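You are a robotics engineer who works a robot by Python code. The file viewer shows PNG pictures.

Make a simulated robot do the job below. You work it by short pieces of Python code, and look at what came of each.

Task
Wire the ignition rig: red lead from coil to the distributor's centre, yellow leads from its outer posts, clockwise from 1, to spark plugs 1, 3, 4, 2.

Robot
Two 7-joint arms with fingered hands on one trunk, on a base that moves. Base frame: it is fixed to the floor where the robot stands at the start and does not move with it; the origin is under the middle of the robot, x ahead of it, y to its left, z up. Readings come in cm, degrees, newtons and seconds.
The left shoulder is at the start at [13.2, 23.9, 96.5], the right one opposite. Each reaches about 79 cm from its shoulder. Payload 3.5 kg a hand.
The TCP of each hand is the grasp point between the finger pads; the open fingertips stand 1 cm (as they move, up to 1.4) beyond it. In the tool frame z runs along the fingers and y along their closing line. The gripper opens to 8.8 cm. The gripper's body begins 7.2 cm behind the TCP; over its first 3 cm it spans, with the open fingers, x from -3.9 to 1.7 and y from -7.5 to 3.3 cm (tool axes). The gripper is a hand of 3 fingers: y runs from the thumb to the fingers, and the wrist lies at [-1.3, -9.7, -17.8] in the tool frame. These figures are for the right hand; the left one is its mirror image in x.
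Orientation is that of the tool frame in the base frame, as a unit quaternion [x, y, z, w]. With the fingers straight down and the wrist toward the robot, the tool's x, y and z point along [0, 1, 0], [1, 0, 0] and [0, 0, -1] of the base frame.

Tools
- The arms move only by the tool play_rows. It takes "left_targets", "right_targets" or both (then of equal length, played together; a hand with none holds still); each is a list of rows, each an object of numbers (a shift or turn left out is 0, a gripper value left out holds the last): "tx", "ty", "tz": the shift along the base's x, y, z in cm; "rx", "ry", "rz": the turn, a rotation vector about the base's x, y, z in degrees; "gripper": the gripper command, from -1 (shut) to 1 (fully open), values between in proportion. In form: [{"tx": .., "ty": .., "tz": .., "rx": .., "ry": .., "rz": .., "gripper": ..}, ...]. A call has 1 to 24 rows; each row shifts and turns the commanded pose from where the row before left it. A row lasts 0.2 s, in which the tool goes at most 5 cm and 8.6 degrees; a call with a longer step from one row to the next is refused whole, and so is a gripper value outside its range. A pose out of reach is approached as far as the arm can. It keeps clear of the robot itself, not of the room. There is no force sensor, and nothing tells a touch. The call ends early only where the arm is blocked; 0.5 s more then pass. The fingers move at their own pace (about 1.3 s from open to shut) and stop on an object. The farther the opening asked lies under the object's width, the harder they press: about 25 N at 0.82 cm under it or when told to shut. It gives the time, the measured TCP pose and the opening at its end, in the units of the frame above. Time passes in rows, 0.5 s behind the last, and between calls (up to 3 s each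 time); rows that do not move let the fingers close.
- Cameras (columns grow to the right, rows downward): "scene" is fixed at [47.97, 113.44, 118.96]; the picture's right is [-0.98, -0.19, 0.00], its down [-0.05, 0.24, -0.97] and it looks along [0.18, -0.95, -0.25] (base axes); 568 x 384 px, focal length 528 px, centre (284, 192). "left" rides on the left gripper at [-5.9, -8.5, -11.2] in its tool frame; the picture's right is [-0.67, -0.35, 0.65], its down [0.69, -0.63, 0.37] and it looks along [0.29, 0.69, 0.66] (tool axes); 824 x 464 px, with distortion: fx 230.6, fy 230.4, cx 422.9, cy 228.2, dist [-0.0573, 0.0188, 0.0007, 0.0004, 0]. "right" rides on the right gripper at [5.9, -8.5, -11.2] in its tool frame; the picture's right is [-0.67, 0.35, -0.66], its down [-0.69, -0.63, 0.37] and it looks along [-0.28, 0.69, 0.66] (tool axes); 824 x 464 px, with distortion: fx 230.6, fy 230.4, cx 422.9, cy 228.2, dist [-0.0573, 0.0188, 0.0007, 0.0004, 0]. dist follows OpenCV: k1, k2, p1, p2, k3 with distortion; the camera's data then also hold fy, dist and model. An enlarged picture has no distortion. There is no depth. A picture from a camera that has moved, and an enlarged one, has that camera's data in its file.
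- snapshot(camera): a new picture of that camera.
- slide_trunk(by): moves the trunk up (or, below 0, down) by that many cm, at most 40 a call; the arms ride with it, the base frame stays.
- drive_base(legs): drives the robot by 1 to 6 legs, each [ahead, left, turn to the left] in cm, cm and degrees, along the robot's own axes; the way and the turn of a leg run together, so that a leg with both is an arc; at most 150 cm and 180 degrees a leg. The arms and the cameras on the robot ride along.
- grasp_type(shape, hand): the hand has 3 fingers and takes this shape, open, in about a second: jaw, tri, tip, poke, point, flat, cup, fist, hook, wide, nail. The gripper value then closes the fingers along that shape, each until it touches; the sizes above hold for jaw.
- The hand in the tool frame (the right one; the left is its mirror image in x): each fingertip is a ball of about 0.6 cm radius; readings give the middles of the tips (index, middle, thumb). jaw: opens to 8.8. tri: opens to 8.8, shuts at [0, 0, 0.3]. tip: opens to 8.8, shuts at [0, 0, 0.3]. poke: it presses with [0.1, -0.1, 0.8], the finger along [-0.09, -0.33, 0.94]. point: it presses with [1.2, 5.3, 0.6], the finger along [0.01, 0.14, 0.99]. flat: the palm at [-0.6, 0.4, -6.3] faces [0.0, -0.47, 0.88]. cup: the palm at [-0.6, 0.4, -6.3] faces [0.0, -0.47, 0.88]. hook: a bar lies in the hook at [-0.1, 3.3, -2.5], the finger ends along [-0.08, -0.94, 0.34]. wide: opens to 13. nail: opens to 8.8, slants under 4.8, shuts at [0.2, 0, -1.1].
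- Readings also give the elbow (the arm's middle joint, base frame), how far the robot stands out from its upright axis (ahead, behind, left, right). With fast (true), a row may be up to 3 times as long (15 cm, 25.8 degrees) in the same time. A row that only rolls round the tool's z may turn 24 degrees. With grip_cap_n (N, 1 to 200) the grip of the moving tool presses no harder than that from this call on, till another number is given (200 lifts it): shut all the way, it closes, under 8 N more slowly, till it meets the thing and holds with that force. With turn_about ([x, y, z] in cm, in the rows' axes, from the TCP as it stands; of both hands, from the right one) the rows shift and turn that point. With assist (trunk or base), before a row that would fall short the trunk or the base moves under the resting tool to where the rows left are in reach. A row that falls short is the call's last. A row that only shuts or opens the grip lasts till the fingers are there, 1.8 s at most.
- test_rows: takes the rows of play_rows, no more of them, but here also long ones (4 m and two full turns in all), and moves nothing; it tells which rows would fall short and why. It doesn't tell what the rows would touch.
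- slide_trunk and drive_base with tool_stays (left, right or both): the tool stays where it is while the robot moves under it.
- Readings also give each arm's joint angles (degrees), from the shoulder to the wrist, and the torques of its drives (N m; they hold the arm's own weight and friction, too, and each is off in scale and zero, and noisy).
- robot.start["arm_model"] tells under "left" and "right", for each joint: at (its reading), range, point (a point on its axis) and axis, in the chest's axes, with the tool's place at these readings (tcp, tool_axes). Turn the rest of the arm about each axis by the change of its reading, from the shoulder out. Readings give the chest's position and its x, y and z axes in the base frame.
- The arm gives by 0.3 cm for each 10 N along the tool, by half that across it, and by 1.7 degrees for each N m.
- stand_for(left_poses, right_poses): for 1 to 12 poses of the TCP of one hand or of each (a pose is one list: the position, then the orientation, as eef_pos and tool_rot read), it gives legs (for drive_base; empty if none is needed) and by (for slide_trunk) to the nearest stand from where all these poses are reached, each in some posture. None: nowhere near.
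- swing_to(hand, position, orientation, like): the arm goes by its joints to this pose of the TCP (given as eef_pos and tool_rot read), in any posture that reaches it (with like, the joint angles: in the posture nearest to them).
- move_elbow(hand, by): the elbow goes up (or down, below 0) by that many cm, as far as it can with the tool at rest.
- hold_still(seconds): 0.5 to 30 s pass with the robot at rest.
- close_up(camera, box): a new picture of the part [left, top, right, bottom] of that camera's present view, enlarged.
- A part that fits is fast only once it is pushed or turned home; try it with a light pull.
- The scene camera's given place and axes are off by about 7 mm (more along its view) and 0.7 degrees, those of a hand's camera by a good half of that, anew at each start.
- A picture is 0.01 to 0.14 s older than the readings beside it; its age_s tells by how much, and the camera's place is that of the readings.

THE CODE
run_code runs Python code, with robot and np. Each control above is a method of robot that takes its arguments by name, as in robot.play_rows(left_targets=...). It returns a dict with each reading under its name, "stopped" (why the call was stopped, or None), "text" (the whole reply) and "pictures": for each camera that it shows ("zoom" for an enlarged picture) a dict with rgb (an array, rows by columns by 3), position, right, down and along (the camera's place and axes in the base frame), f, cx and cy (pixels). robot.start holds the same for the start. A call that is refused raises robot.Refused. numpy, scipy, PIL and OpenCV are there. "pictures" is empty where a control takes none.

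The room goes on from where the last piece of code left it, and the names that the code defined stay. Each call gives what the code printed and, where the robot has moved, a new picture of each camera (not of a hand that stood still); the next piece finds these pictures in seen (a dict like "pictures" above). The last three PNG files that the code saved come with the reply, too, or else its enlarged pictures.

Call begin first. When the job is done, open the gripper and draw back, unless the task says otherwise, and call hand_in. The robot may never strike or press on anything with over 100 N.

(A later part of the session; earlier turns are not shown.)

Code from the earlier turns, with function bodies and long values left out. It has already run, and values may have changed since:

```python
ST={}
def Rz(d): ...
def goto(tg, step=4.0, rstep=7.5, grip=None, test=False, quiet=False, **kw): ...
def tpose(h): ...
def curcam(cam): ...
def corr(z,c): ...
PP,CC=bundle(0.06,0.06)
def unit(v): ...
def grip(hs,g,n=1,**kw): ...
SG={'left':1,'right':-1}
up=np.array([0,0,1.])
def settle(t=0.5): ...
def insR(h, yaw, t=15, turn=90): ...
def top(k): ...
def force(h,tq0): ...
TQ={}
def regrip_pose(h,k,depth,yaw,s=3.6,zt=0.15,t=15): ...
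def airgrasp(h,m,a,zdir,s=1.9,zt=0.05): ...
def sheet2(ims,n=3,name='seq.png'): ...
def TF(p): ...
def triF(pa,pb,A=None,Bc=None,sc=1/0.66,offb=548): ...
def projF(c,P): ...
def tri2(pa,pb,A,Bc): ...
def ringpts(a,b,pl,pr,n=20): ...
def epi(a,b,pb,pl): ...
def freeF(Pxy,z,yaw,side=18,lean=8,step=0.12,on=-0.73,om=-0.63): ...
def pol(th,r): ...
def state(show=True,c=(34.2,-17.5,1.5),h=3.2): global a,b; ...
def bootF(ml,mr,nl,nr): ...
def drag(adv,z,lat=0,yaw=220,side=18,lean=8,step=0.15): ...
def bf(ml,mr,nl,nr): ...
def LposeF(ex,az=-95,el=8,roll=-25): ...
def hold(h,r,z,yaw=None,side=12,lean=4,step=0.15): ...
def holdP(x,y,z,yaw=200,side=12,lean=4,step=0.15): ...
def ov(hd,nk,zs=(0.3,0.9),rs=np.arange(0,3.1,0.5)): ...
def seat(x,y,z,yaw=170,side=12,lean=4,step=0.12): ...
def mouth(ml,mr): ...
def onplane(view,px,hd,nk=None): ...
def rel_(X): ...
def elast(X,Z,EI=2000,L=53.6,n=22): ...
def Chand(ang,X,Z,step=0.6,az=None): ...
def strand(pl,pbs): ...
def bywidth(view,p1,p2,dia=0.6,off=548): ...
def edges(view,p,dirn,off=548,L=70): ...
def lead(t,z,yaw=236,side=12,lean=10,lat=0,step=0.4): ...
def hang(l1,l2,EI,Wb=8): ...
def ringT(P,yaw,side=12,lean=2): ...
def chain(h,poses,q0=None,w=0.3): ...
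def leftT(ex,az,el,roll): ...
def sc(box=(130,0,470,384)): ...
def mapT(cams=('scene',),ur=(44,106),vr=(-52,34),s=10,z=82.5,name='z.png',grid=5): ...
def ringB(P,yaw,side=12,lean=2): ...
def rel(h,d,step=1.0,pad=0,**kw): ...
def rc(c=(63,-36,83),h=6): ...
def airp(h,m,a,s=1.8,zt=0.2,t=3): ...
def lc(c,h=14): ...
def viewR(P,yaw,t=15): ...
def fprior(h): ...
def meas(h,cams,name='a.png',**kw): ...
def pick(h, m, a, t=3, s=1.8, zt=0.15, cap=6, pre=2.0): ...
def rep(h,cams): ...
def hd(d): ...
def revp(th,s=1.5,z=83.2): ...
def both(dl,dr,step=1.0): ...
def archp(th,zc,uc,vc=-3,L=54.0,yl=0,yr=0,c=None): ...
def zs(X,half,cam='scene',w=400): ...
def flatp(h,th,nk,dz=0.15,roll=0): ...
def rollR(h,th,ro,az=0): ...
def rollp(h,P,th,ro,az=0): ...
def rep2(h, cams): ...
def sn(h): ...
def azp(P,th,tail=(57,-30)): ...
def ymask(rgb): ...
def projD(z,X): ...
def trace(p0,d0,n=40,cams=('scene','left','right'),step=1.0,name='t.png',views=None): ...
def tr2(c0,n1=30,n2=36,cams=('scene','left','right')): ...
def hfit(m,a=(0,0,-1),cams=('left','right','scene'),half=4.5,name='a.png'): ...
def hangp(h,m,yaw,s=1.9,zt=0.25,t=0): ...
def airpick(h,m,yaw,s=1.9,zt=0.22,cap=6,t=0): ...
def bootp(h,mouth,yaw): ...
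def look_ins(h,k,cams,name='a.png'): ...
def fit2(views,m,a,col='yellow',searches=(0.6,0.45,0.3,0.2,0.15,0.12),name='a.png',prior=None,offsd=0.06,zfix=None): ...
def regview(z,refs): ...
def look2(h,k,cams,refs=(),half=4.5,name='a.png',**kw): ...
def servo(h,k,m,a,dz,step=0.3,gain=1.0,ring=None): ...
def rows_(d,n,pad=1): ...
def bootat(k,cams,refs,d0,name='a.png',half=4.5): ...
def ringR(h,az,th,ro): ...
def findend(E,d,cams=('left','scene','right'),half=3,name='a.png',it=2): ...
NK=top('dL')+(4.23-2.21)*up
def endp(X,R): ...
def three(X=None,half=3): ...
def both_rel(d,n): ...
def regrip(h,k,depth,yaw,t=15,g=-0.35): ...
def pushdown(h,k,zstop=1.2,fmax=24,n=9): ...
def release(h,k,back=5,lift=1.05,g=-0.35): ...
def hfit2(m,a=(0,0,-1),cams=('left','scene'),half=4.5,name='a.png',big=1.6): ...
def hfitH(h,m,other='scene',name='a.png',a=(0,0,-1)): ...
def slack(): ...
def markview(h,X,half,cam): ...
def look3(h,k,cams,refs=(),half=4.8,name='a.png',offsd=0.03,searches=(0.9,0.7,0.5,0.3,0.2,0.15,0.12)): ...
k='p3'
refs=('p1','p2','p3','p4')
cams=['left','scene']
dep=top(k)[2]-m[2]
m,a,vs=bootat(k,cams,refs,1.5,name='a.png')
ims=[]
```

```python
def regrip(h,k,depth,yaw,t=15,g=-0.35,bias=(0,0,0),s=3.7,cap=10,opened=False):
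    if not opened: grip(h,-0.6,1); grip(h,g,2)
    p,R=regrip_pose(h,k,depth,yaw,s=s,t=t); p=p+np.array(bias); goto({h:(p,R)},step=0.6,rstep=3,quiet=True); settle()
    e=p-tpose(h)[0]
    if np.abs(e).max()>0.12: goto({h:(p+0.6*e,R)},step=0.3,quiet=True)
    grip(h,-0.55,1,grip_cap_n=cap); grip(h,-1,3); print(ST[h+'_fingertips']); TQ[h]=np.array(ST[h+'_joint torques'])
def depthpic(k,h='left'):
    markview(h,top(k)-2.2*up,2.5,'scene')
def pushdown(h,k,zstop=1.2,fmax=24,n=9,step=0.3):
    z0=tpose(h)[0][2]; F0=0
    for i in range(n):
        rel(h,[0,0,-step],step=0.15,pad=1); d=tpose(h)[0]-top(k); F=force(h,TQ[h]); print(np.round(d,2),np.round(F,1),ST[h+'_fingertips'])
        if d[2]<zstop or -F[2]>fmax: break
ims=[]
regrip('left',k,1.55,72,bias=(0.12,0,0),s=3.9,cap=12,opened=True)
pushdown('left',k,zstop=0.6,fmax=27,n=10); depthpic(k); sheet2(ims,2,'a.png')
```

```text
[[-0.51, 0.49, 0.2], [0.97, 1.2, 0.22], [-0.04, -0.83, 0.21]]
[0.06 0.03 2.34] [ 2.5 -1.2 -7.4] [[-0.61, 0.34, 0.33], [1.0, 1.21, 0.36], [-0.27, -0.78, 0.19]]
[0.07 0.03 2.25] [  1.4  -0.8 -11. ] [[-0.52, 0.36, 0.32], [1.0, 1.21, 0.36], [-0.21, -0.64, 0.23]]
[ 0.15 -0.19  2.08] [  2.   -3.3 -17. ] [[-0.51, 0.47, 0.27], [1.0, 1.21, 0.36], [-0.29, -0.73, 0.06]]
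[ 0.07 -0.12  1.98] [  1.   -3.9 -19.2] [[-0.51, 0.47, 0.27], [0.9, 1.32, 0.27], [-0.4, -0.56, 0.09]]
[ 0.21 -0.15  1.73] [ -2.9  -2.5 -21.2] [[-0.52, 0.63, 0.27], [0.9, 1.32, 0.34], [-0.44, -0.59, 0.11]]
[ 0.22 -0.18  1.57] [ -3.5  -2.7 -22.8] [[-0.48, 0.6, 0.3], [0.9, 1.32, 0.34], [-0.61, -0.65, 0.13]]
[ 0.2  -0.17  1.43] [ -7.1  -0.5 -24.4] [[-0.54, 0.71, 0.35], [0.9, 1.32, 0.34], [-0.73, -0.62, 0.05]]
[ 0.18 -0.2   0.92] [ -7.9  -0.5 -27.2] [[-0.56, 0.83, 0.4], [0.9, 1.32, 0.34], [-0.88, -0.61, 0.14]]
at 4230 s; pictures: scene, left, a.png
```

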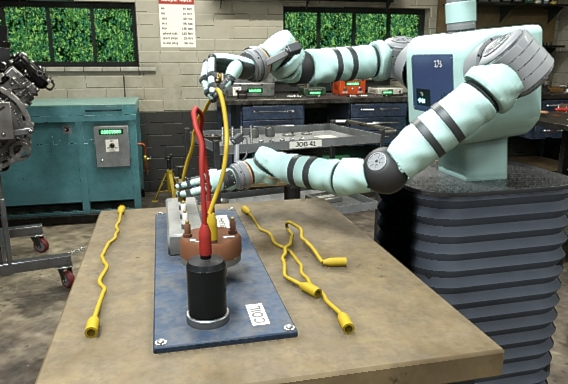

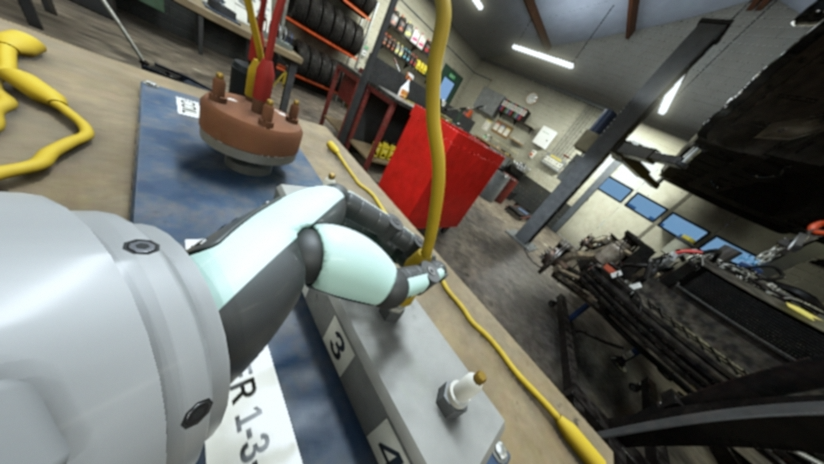

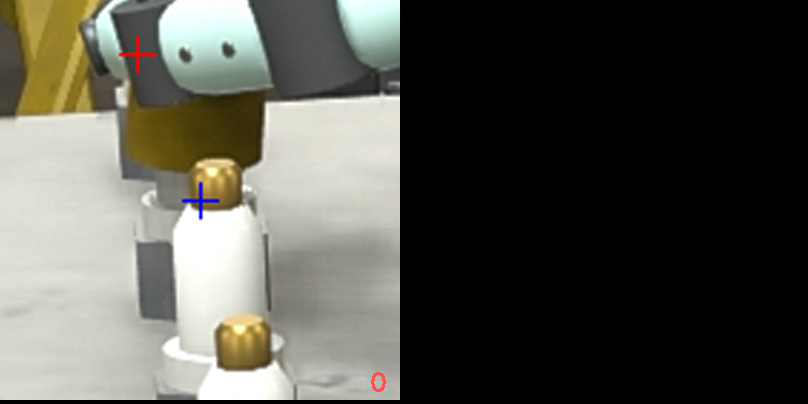

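```python
release('left',k,back=0.01,lift=2.2)
def shoulderp(h,k,depth,yaw,t=12,phi=12,s=3.9,zt=0.38,dy=0.0):
    R=insR(h,yaw,t)@Rz(-SG[h]*phi); f=unit([R[0,2],R[1,2],0]); yh=unit([R[0,1],R[1,1],0])
    # midpoint between index and thumb tips goes on the post axis, 's' above the mouth
    mid=np.array([-SG[h]*0.25,0,zt]); return top(k)+(s-depth)*up+dy*yh-R@mid,R
def shoulder(h,k,depth,yaw,cap=10,bias=(0,0,0),**kw):
    p,R=shoulderp(h,k,depth,yaw,**kw); p=p+np.array(bias); goto({h:(p,R)},step=0.6,rstep=3,quiet=True); settle()
    e=p-tpose(h)[0]
    if np.abs(e).max()>0.1: goto({h:(p+0.6*e,R)},step=0.3,quiet=True)
    grip(h,-0.55,1,grip_cap_n=cap); grip(h,-1,3); print(np.round(tpose(h)[0]-top(k),2),ST[h+'_fingertips']); TQ[h]=np.array(ST[h+'_joint torques'])
ims=[]
shoulder('left',k,1.58,72); markview('left',top(k)+1.5*up,2.5,'scene'); markview('left',top(k)+1.5*up,2.5,'left')
pushdown('left',k,zstop=0.9,fmax=22,n=7); depthpic(k); markview('left',top(k)+1.0*up,2.5,'scene'); sheet2(ims,4,'a.png')
```

```text
unloaded [0.32 0.   2.14] [-1.6  0.9  2.5]
[-0.32 -0.03  2.29] [[-0.51, 0.91, 0.4], [1.02, 1.54, 0.45], [-0.01, -0.86, 0.22]]
[-0.34 -0.01  2.23] [ 0.   1.1 -4. ] [[-0.51, 0.91, 0.4], [1.06, 1.59, 0.23], [-0.01, -0.86, 0.22]]
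[-0.36 -0.05  1.99] [-0.5  0.2 -9.6] [[-0.51, 0.91, 0.4], [1.06, 1.59, 0.23], [-0.06, -0.82, 0.31]]
[-0.34  0.02  1.88] [ -3.7   1.  -11.2] [[-0.51, 0.91, 0.4], [0.93, 1.57, 0.35], [-0.2, -0.87, 0.26]]
[-0.4   0.04  1.43] [-2.1 -0.2 -9.9] [[-0.51, 0.91, 0.4], [0.93, 1.57, 0.35], [-0.2, -0.87, 0.26]]
[-0.23 -0.07  1.41] [ -0.3  -2.1 -14.6] [[-0.47, 1.06, 0.37], [0.93, 1.57, 0.35], [-0.2, -0.87, 0.26]]
[-0.34 -0.02  1.3 ] [ -5.9  -0.5 -16.5] [[-0.6, 1.01, 0.46], [0.93, 1.57, 0.35], [-0.28, -0.83, 0.3]]
[-0.37 -0.09  1.15] [ -2.7  -2.4 -21.2] [[-0.57, 1.09, 0.45], [0.93, 1.57, 0.35], [-0.35, -0.91, 0.28]]
at 4245 s; pictures: scene, left, a.png
```

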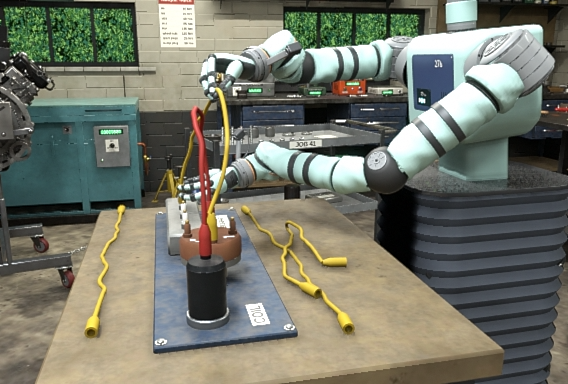

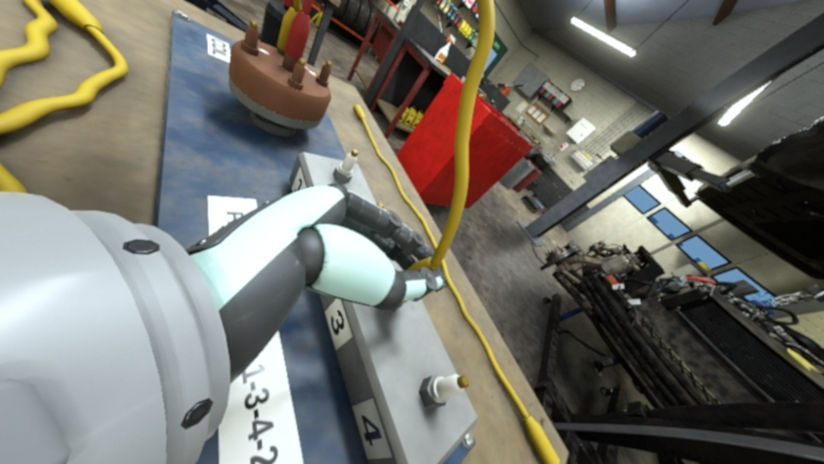

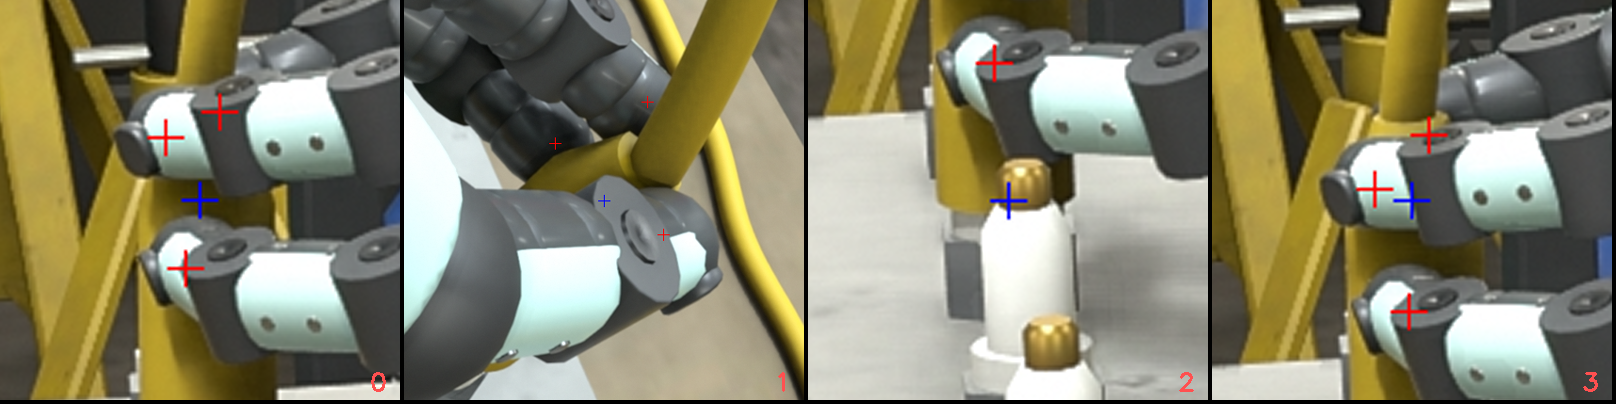

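```python
release('left',k,back=6,lift=1.7)
ims=[]; depthpic(k); markview('left',top(k)-2.2*up,3.5,'left'); markview('left',top(k)+2*up,2.5,'scene'); zs(NK,2.5); sheet2(ims,4,'a.png')
```

```text
unloaded [-0.3  -0.05  1.81] [-3.2  2.5  5.8]
at 4252 s; pictures: scene, left, a.png
```

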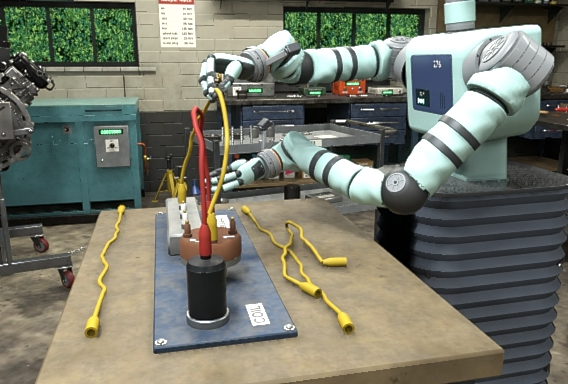

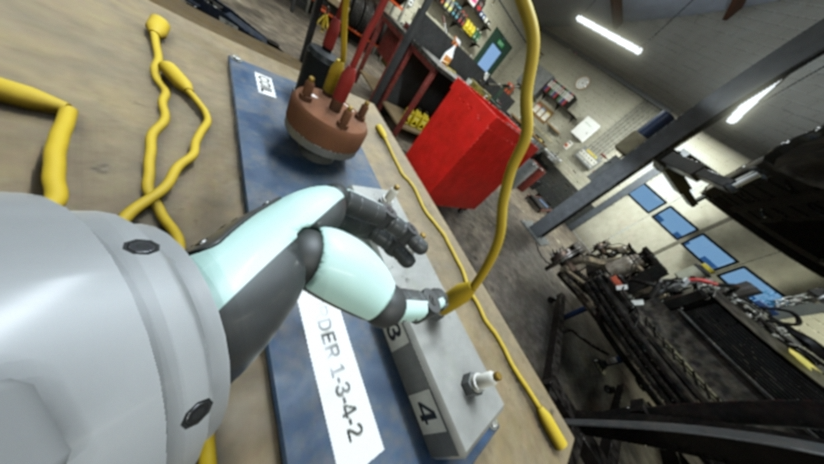

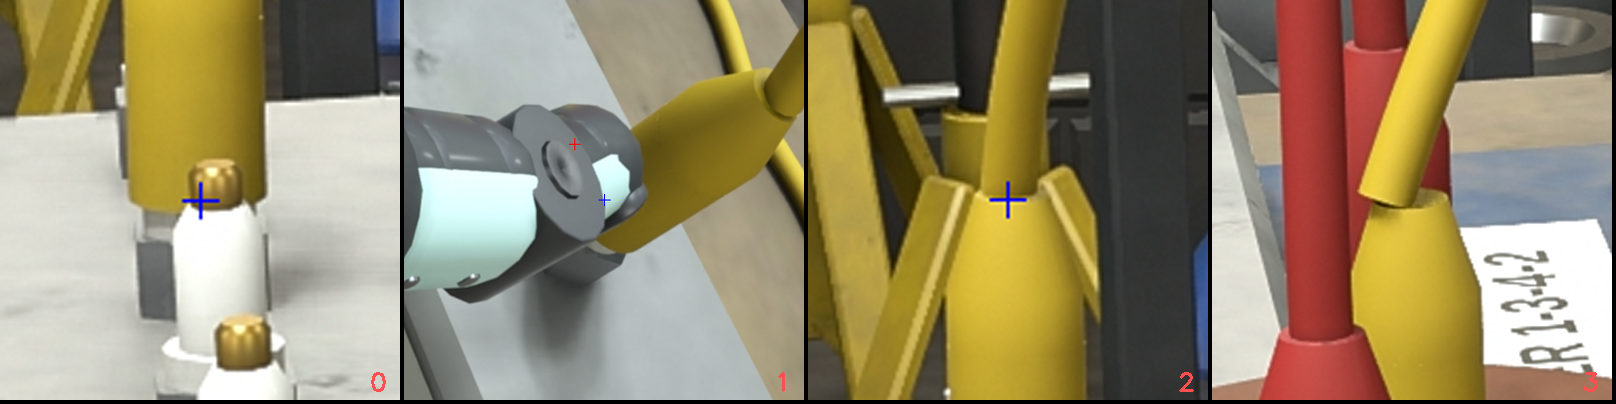

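```python
path=[(np.array([70,-18,97.]),insR('left',66,10)),(np.array([68,0,99.]),insR('left',56,5)),(np.array([76,9,98.5]),insR('left',50,0))]
chain('left',path)
for x in path: goto({'left':x},step=3,quiet=True)
print(ST['left_joint angles']); settle()
vs=[corr(curcam(c),CC[c]) for c in ('scene','left','right')]
A_=trace(NK+[0,0,1.1],[-0.3,0,1],n=12,views=vs,name='b.png'); print(np.round(A_[:8]-NK,2).tolist())
ims=[]; three(NK+[0,0,1],3); sheet2(ims,3,'a.png')
```

```text
[ 70. -18.  97.] [18, 10, -39, 117, 103, 85, -64] 0.0 m 27
[68.  0. 99.] [32, 76, -61, 131, 121, 80, -8] 0.0 m 13
[76.  9. 98.] [39, 80, -65, 105, 113, 52, 33] 0.0 m 39
[19.9, 71.6, -36.5, 104.7, 118.3, 38.3, 22.3]
[[0.0, 0.0, 1.1], [-0.43, 0.0, 2.0], [-0.81, -0.15, 2.92], [-1.25, -0.44, 3.76], [-1.65, -0.65, 4.66], [-1.95, -0.88, 5.58], [-2.31, -1.17, 6.47], [-2.52, -1.32, 7.44]]
at 4257 s; pictures: scene, left, b.png, a.png
```

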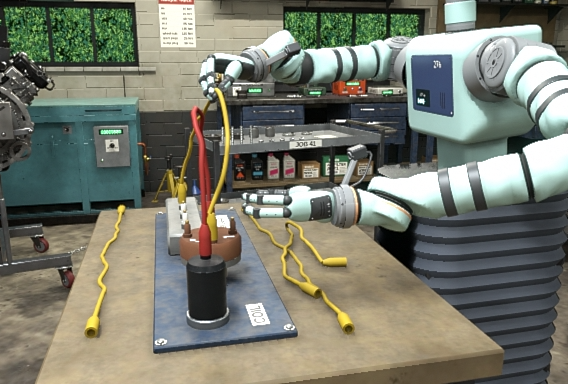

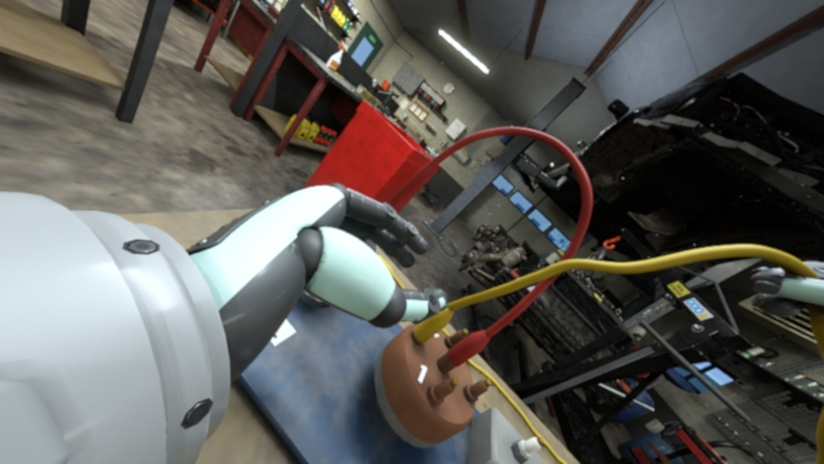

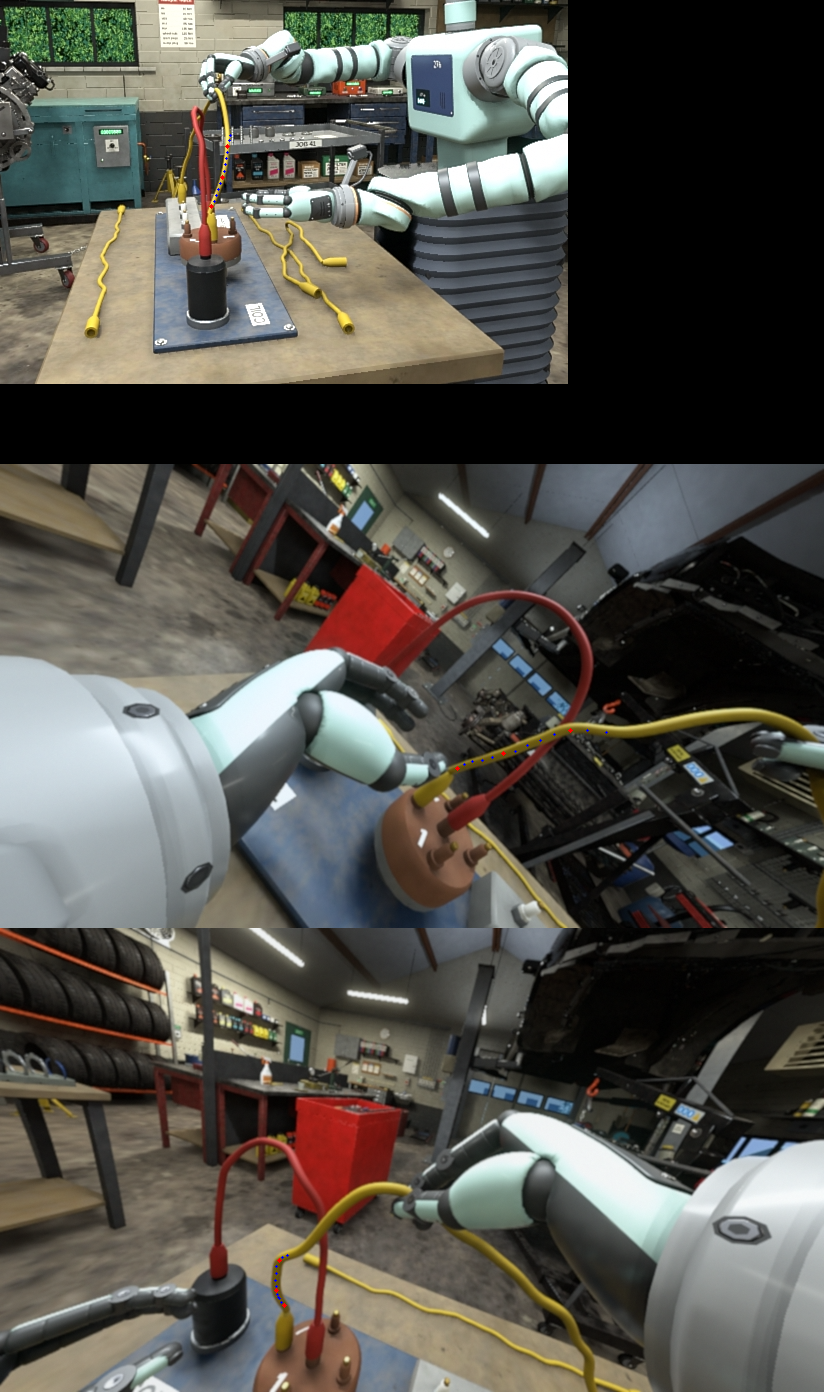

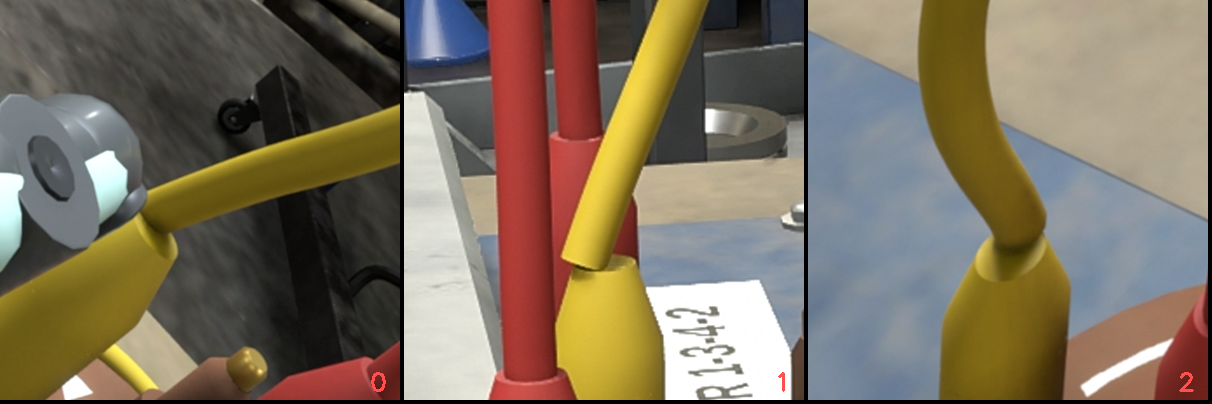

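```python
Pc=NK+np.array([-1.45,-0.55,4.2]); ac=unit([0.4,0.2,-0.89]); zd=insR('left',48,0)[:,2]
p1,R1=airgrasp('left',Pc,ac,zd,s=0,zt=0.25)
goto({'left':(p1-3*R1[:,2],R1)},step=1,quiet=True); grip('left',-0.5,1); goto({'left':(p1,R1)},step=0.6); settle()
ims=[]; markview('left',Pc,3,'left'); markview('left',Pc,3,'scene'); markview('left',Pc,3,'right'); sheet2(ims,3,'a.png')
```

```text
left at [80.34  4.05 99.23] err [-0.03 -0.08  0.03] rot err 0.33 q [ 28.  53. -37.  84.  66.  45.  41.] elb [ 37.  19. 100.] w 2.33
at 4262 s; pictures: scene, left, a.png
```

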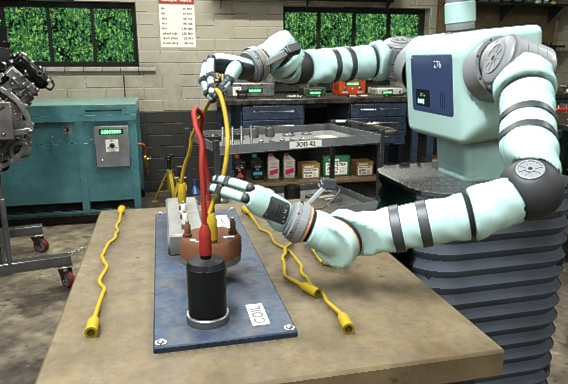

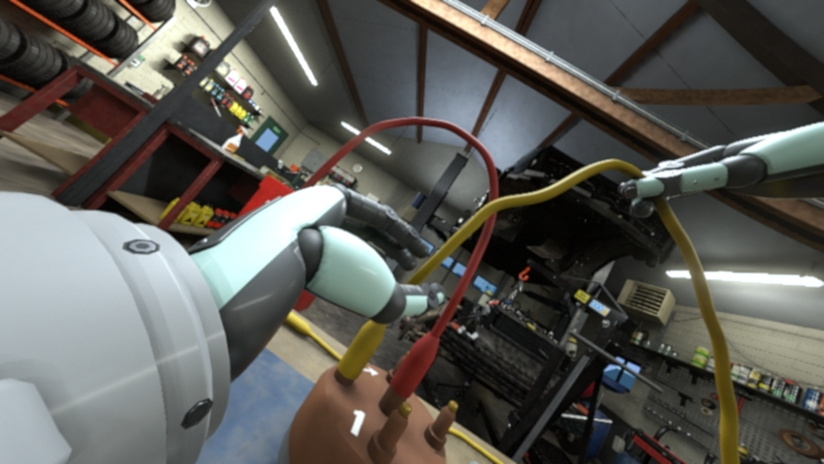

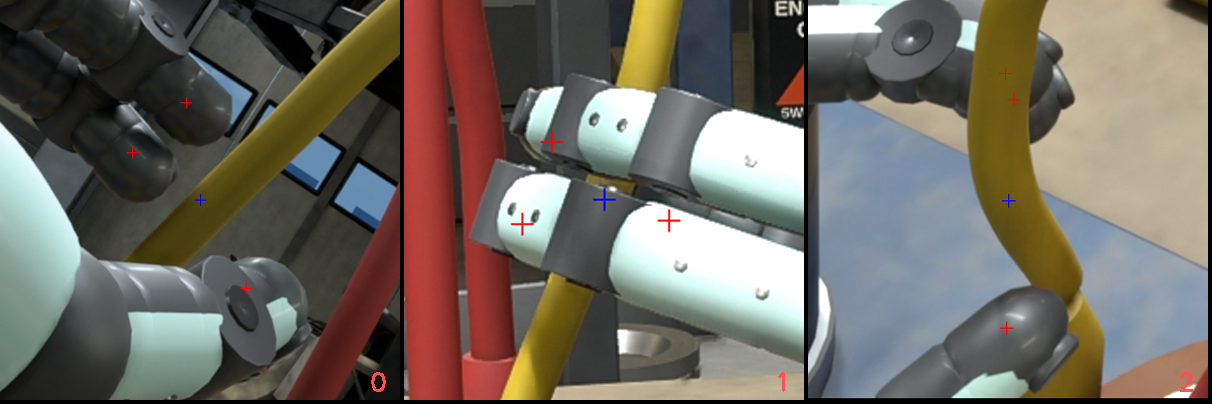

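```python
grip('left',-0.75,1,grip_cap_n=5); grip('left',-1,3); print(ST['left_fingertips']); TQ['left']=np.array(ST['left_joint torques'])
tp=np.array(ST['left_fingertips']); yc=(tp[2,1]+(tp[0,1]*0.64+tp[1,1]*0.36))/2
p2,R2=airgrasp('left',NK+[0,0,4.5],-up,zd,s=0,zt=0.25); p2=p2-yc*R2[:,1]
goto({'left':(p2,R2)},step=0.3,rstep=3); settle(1); print(np.round(force('left',TQ['left']),1))
ims=[]; three(NK+[0,0,0.5],1.8); sheet2(ims,3,'a.png')
```

```text
[[-0.62, 0.61, 0.36], [0.83, 0.58, 0.55], [0.03, -1.21, 0.4]]
left at [82.05  4.87 99.74] err [ 0.04 -0.03  0.2 ] rot err 0.21 q [ 32.  62. -39.  96. 129.  32.  12.] elb [ 37.  22. 104.] w 0.01
[-3.1  2.6 -1.6]
at 4268 s; pictures: scene, left, a.png
```

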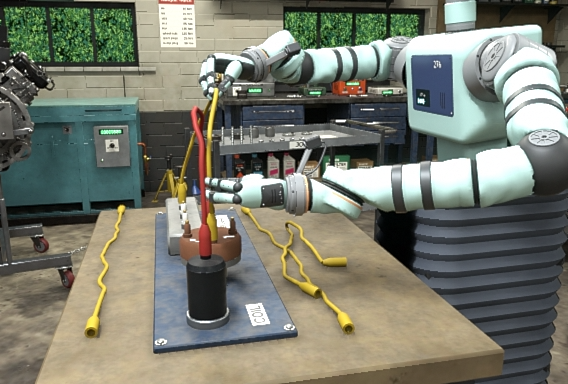

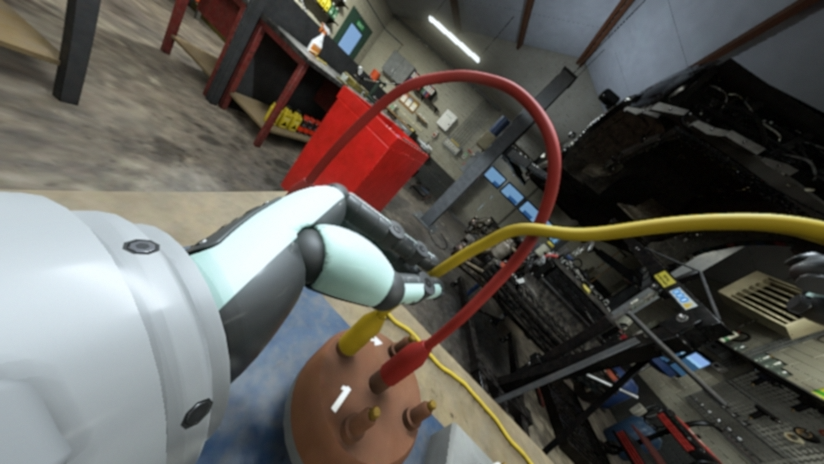

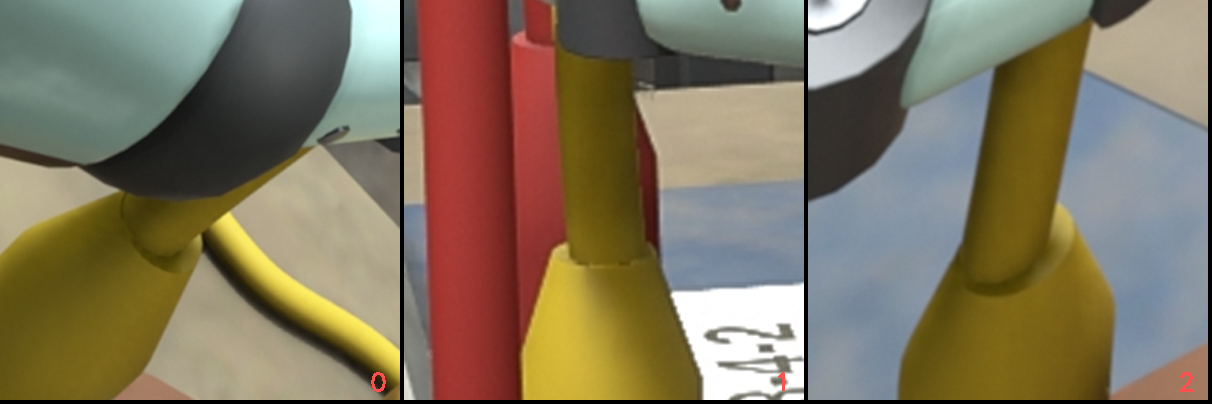

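```python
ims=[]
for d in ([-0.15,0.1,-0.05],[-0.12,0.08,0],[0,0.15,0],[0.15,0,-0.05],[0,-0.3,0],[-0.2,0.1,0]):
    rel('left',d,step=0.08,pad=4)
three(NK+[0,0,0.5],1.8)
rel('left',[-0.7,0,-0.05],step=0.15,pad=2); three(NK+[0,0,0.5],1.8); print(np.round(force('left',TQ['left']),1))
sheet2(ims,3,'a.png')
```

```text
[-2.9  2.2 -1.3]
at 4278 s; pictures: scene, left, a.png
```

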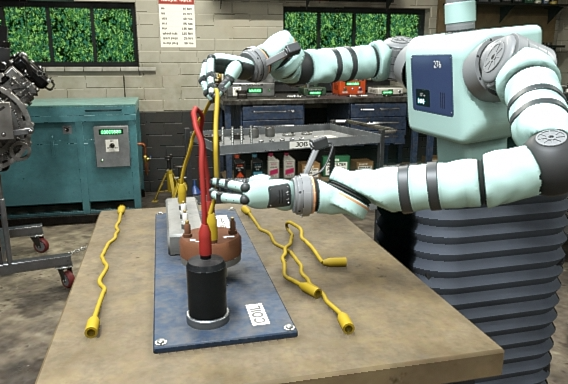

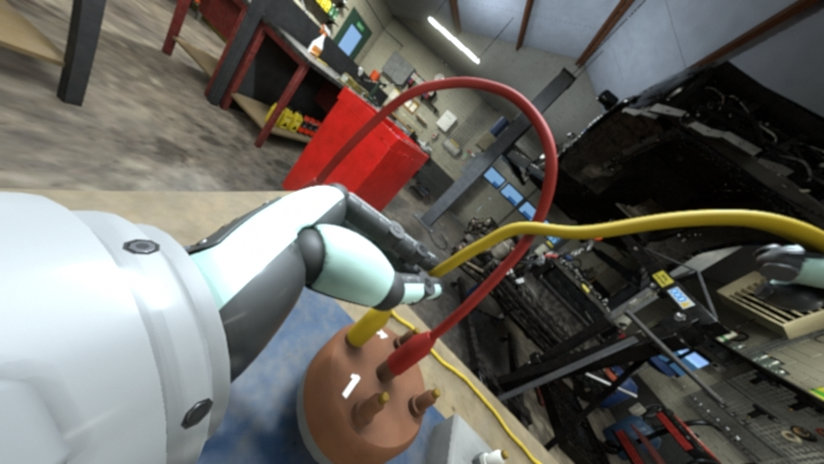

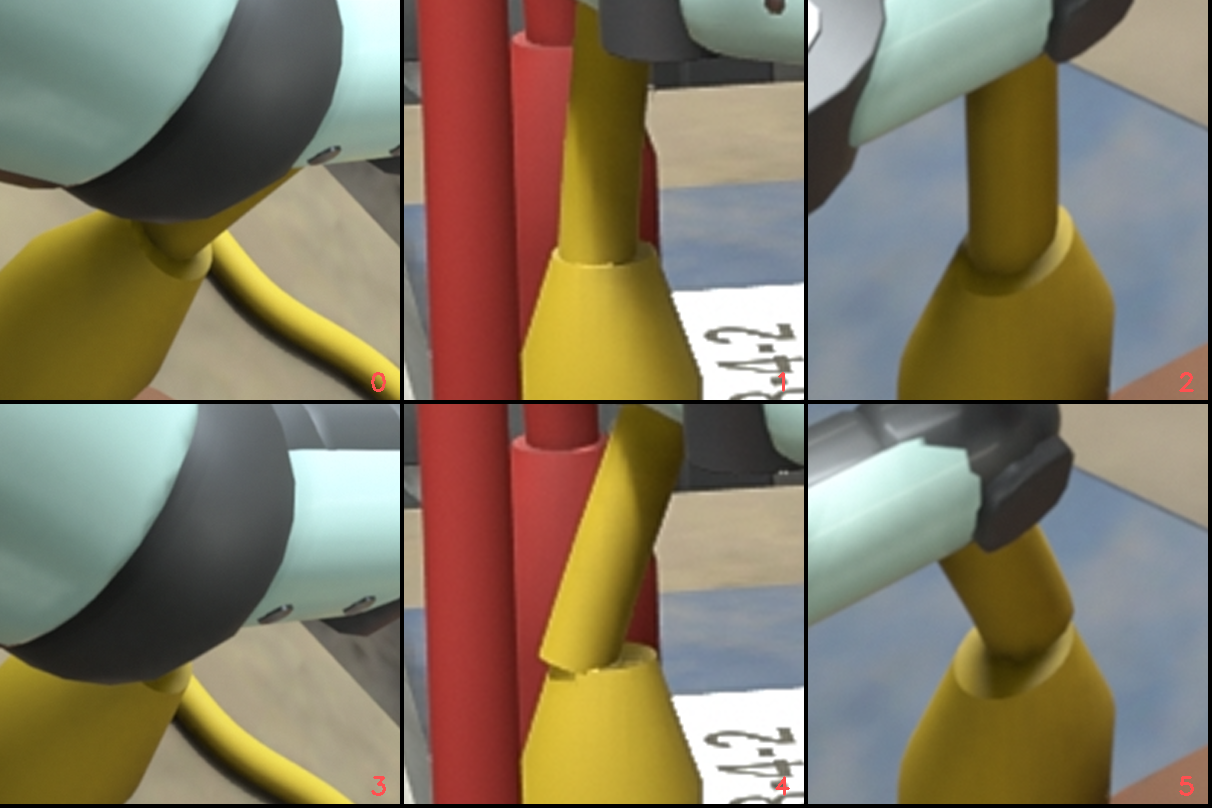

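```python
ims=[]
rel('left',[0.8,-0.03,0.05],step=0.15,pad=2); settle(2); three(NK+[0,0,0.5],1.8)
TQ['left']=np.array(ST['left_joint torques'])
for i in range(3):
    rel('left',[0,0,-0.2],step=0.1,pad=2); print(np.round(force('left',TQ['left']),1))
settle(8); three(NK+[0,0,0.5],1.8)
rel('left',[0,0,0.55],step=0.1,pad=2); settle(3)
for g in (-0.85,-0.75,-0.5): grip('left',g,2)
settle(1); three(NK+[0,0,0.5],1.8)
sheet2(ims,3,'a.png')
```

```text
[-1.7  1.5 -1.7]
[ 0.7  0.3 -3.6]
[ 1.5  0.7 -6.6]
at 4301 s; pictures: scene, left, a.png
```

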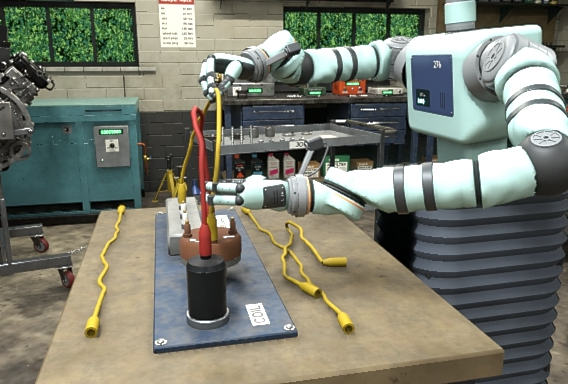

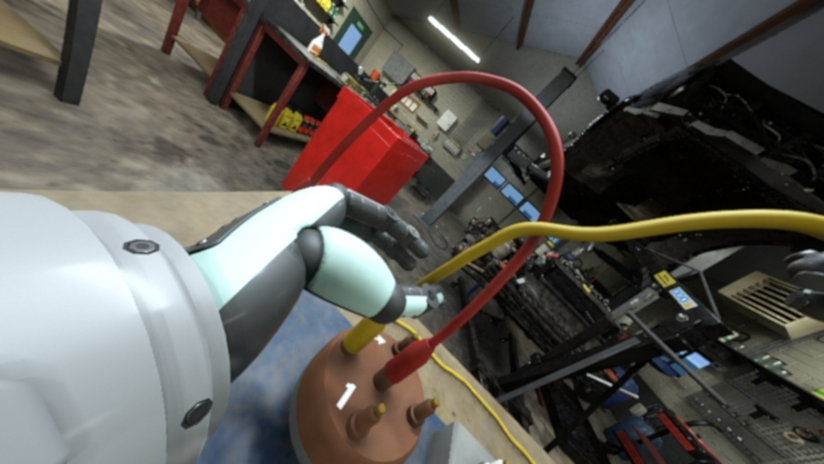

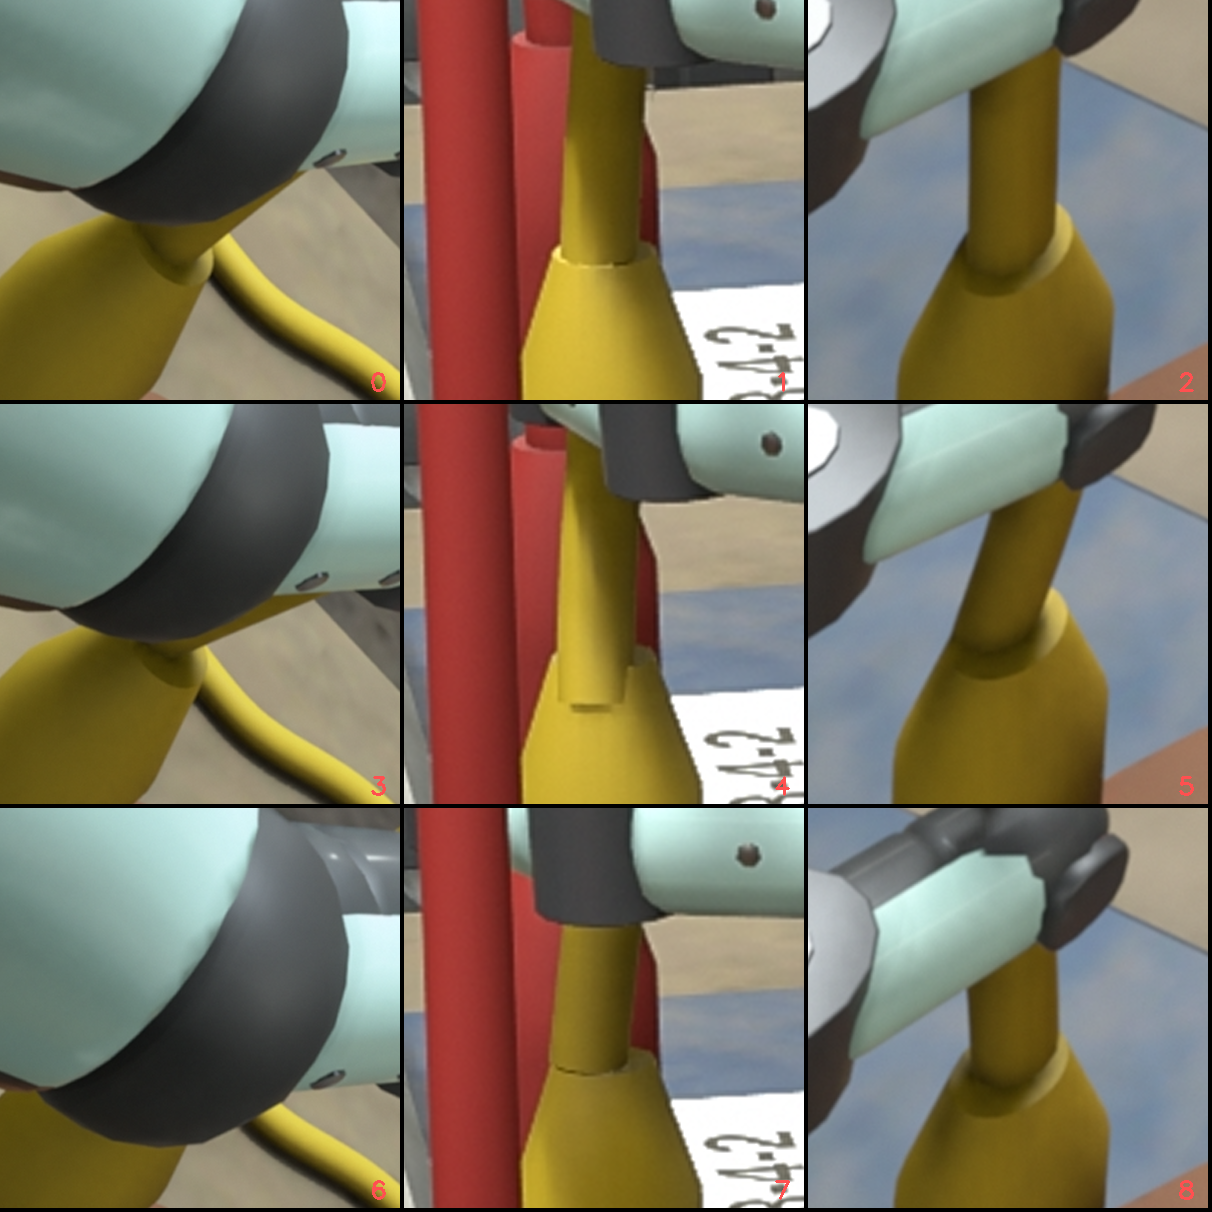

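```python
p,R=tpose('left'); goto({'left':(p-4*R[:,2]-[0,0,1.5],R)},step=0.8,quiet=True); settle(2)
ims=[]; three(NK+[0,0,0.7],1.6)
for d in ([0.6,0,0],[0.6,0,0],[0.5,0,0]):
    rel('right',d,step=0.15); settle(2); three(NK+[0,0,0.7],1.6)
sheet2(ims,6,'a.png')
```

```text
at 4314 s; pictures: scene, right, left
```

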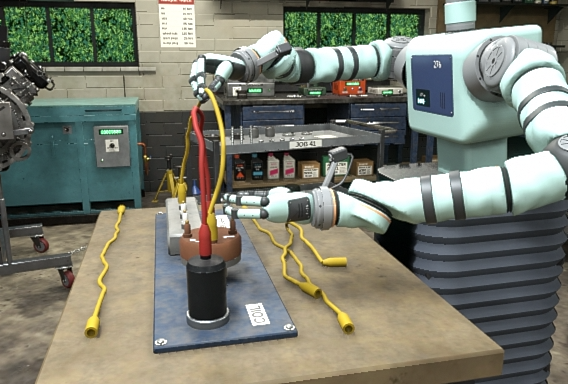

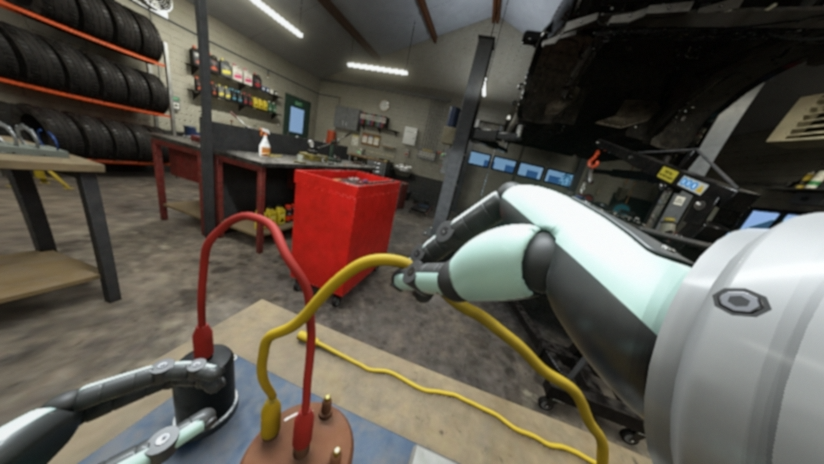

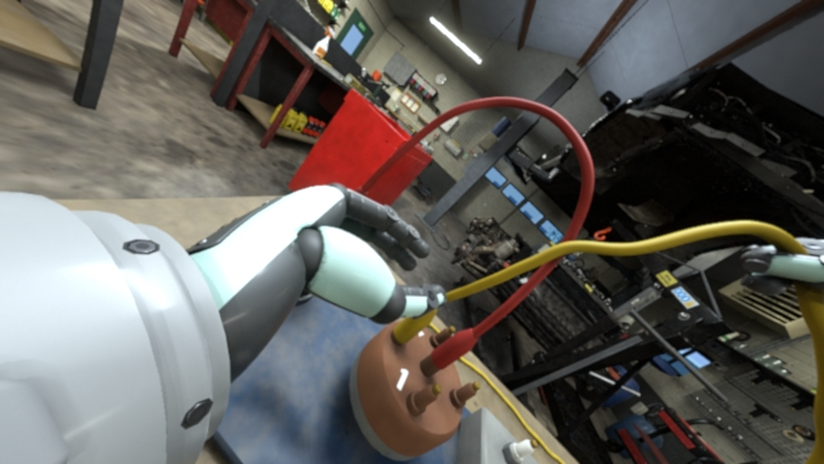

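```python
sheet2([ims[i] for i in (1,4,7,10,2,5,8,11)],4,'b.png')
```

```text
at 4314 s; pictures: b.png
```

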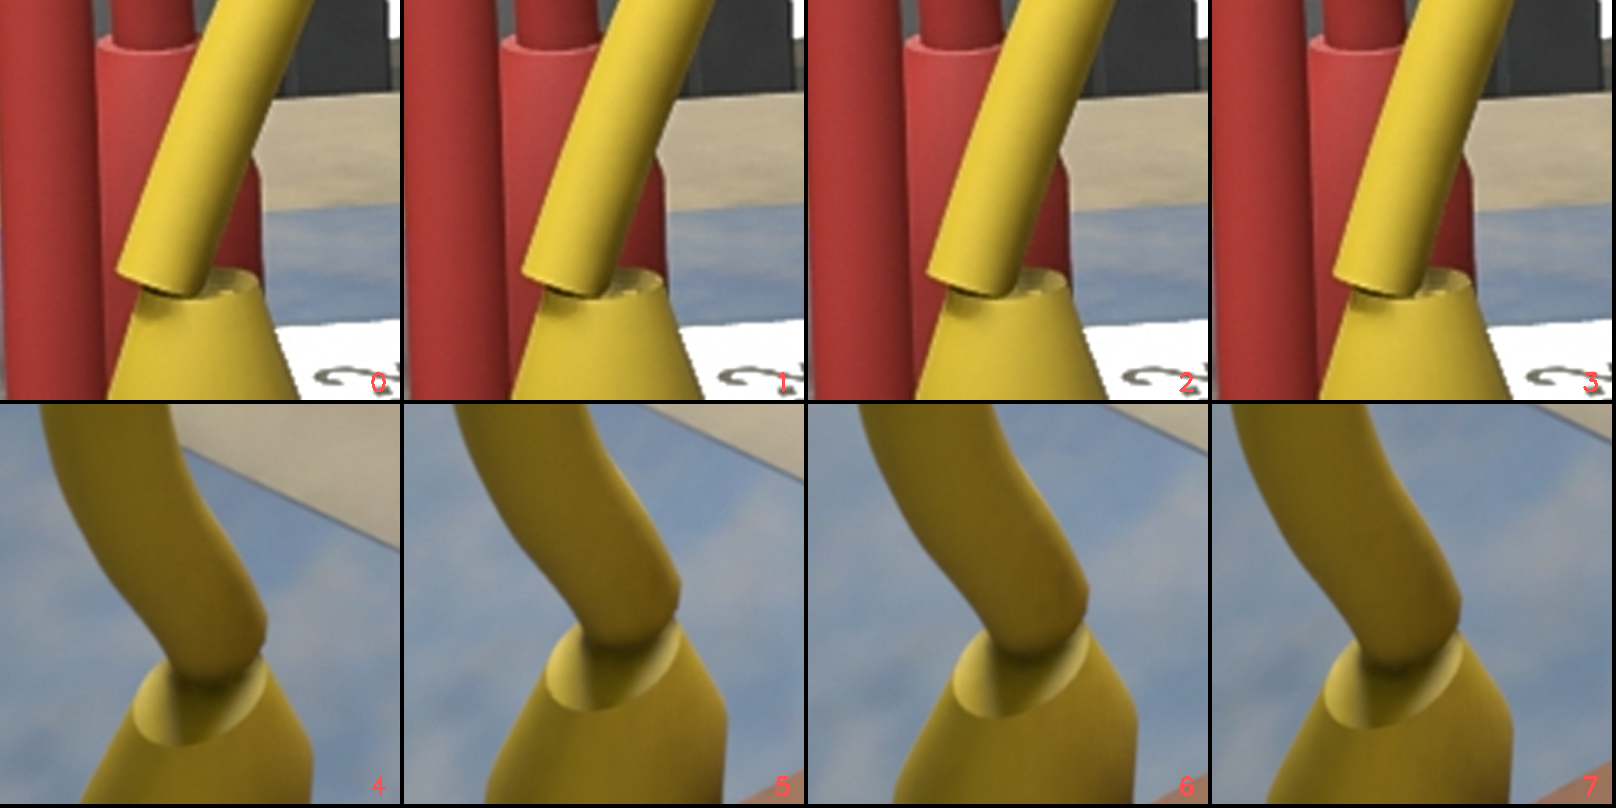

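```python
rel('right',[-1.2,0,0],step=0.2); settle(1)
vs=[corr(curcam(c),CC[c]) for c in ('scene','left','right')]
A_=trace(NK+[0,0,1.1],[-0.3,0,1],n=8,views=vs,name=None); print(np.round(A_[:6]-NK,2).tolist())
Pc=(A_[3]+A_[4])/2; ac=unit(A_[1]-A_[5]); Lc=np.linalg.norm(Pc-NK-[0,0,1.1])+1.1
p1,R1=airgrasp('left',Pc,ac,zd,s=0,zt=0.25)
goto({'left':(p1-3*R1[:,2],R1)},step=1,quiet=True); goto({'left':(p1,R1)},step=0.6); settle()
grip('left',-0.75,1,grip_cap_n=5); grip('left',-1,3); print(ST['left_fingertips'])
tp=np.array(ST['left_fingertips']); yc=(tp[2,1]+(tp[0,1]*0.64+tp[1,1]*0.36))/2
p2,R2=airgrasp('left',NK+[-0.25,0.05,Lc-0.1],-up,zd,s=0,zt=0.25); p2=p2-yc*R2[:,1]
goto({'left':(p2,R2)},step=0.3,rstep=3); settle(2)
ims=[]; three(NK+[0,0,0.5],1.4); sheet2(ims,3,'a.png')
```

```text
[[0.0, 0.0, 1.1], [-0.46, -0.15, 1.97], [-0.91, -0.3, 2.85], [-1.31, -0.5, 3.75], [-1.66, -0.64, 4.68], [-1.94, -0.88, 5.61]]
left at [80.43  4.03 99.31] err [ 0.1  -0.08  0.1 ] rot err 0.18 q [ 25.  50. -30.  85.  67.  37.  42.] elb [35. 18. 98.] w 2.23
[[-0.47, 0.43, 0.36], [0.9, 0.5, 0.47], [-0.03, -1.16, 0.43]]
left at [81.67  4.92 99.64] err [-0.12 -0.06  0.11] rot err 0.39 q [ 28.  60. -34.  96. 131.  30.   7.] elb [ 36.  21. 103.] w 0.0
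at 4326 s; pictures: scene, right, left, a.png
```

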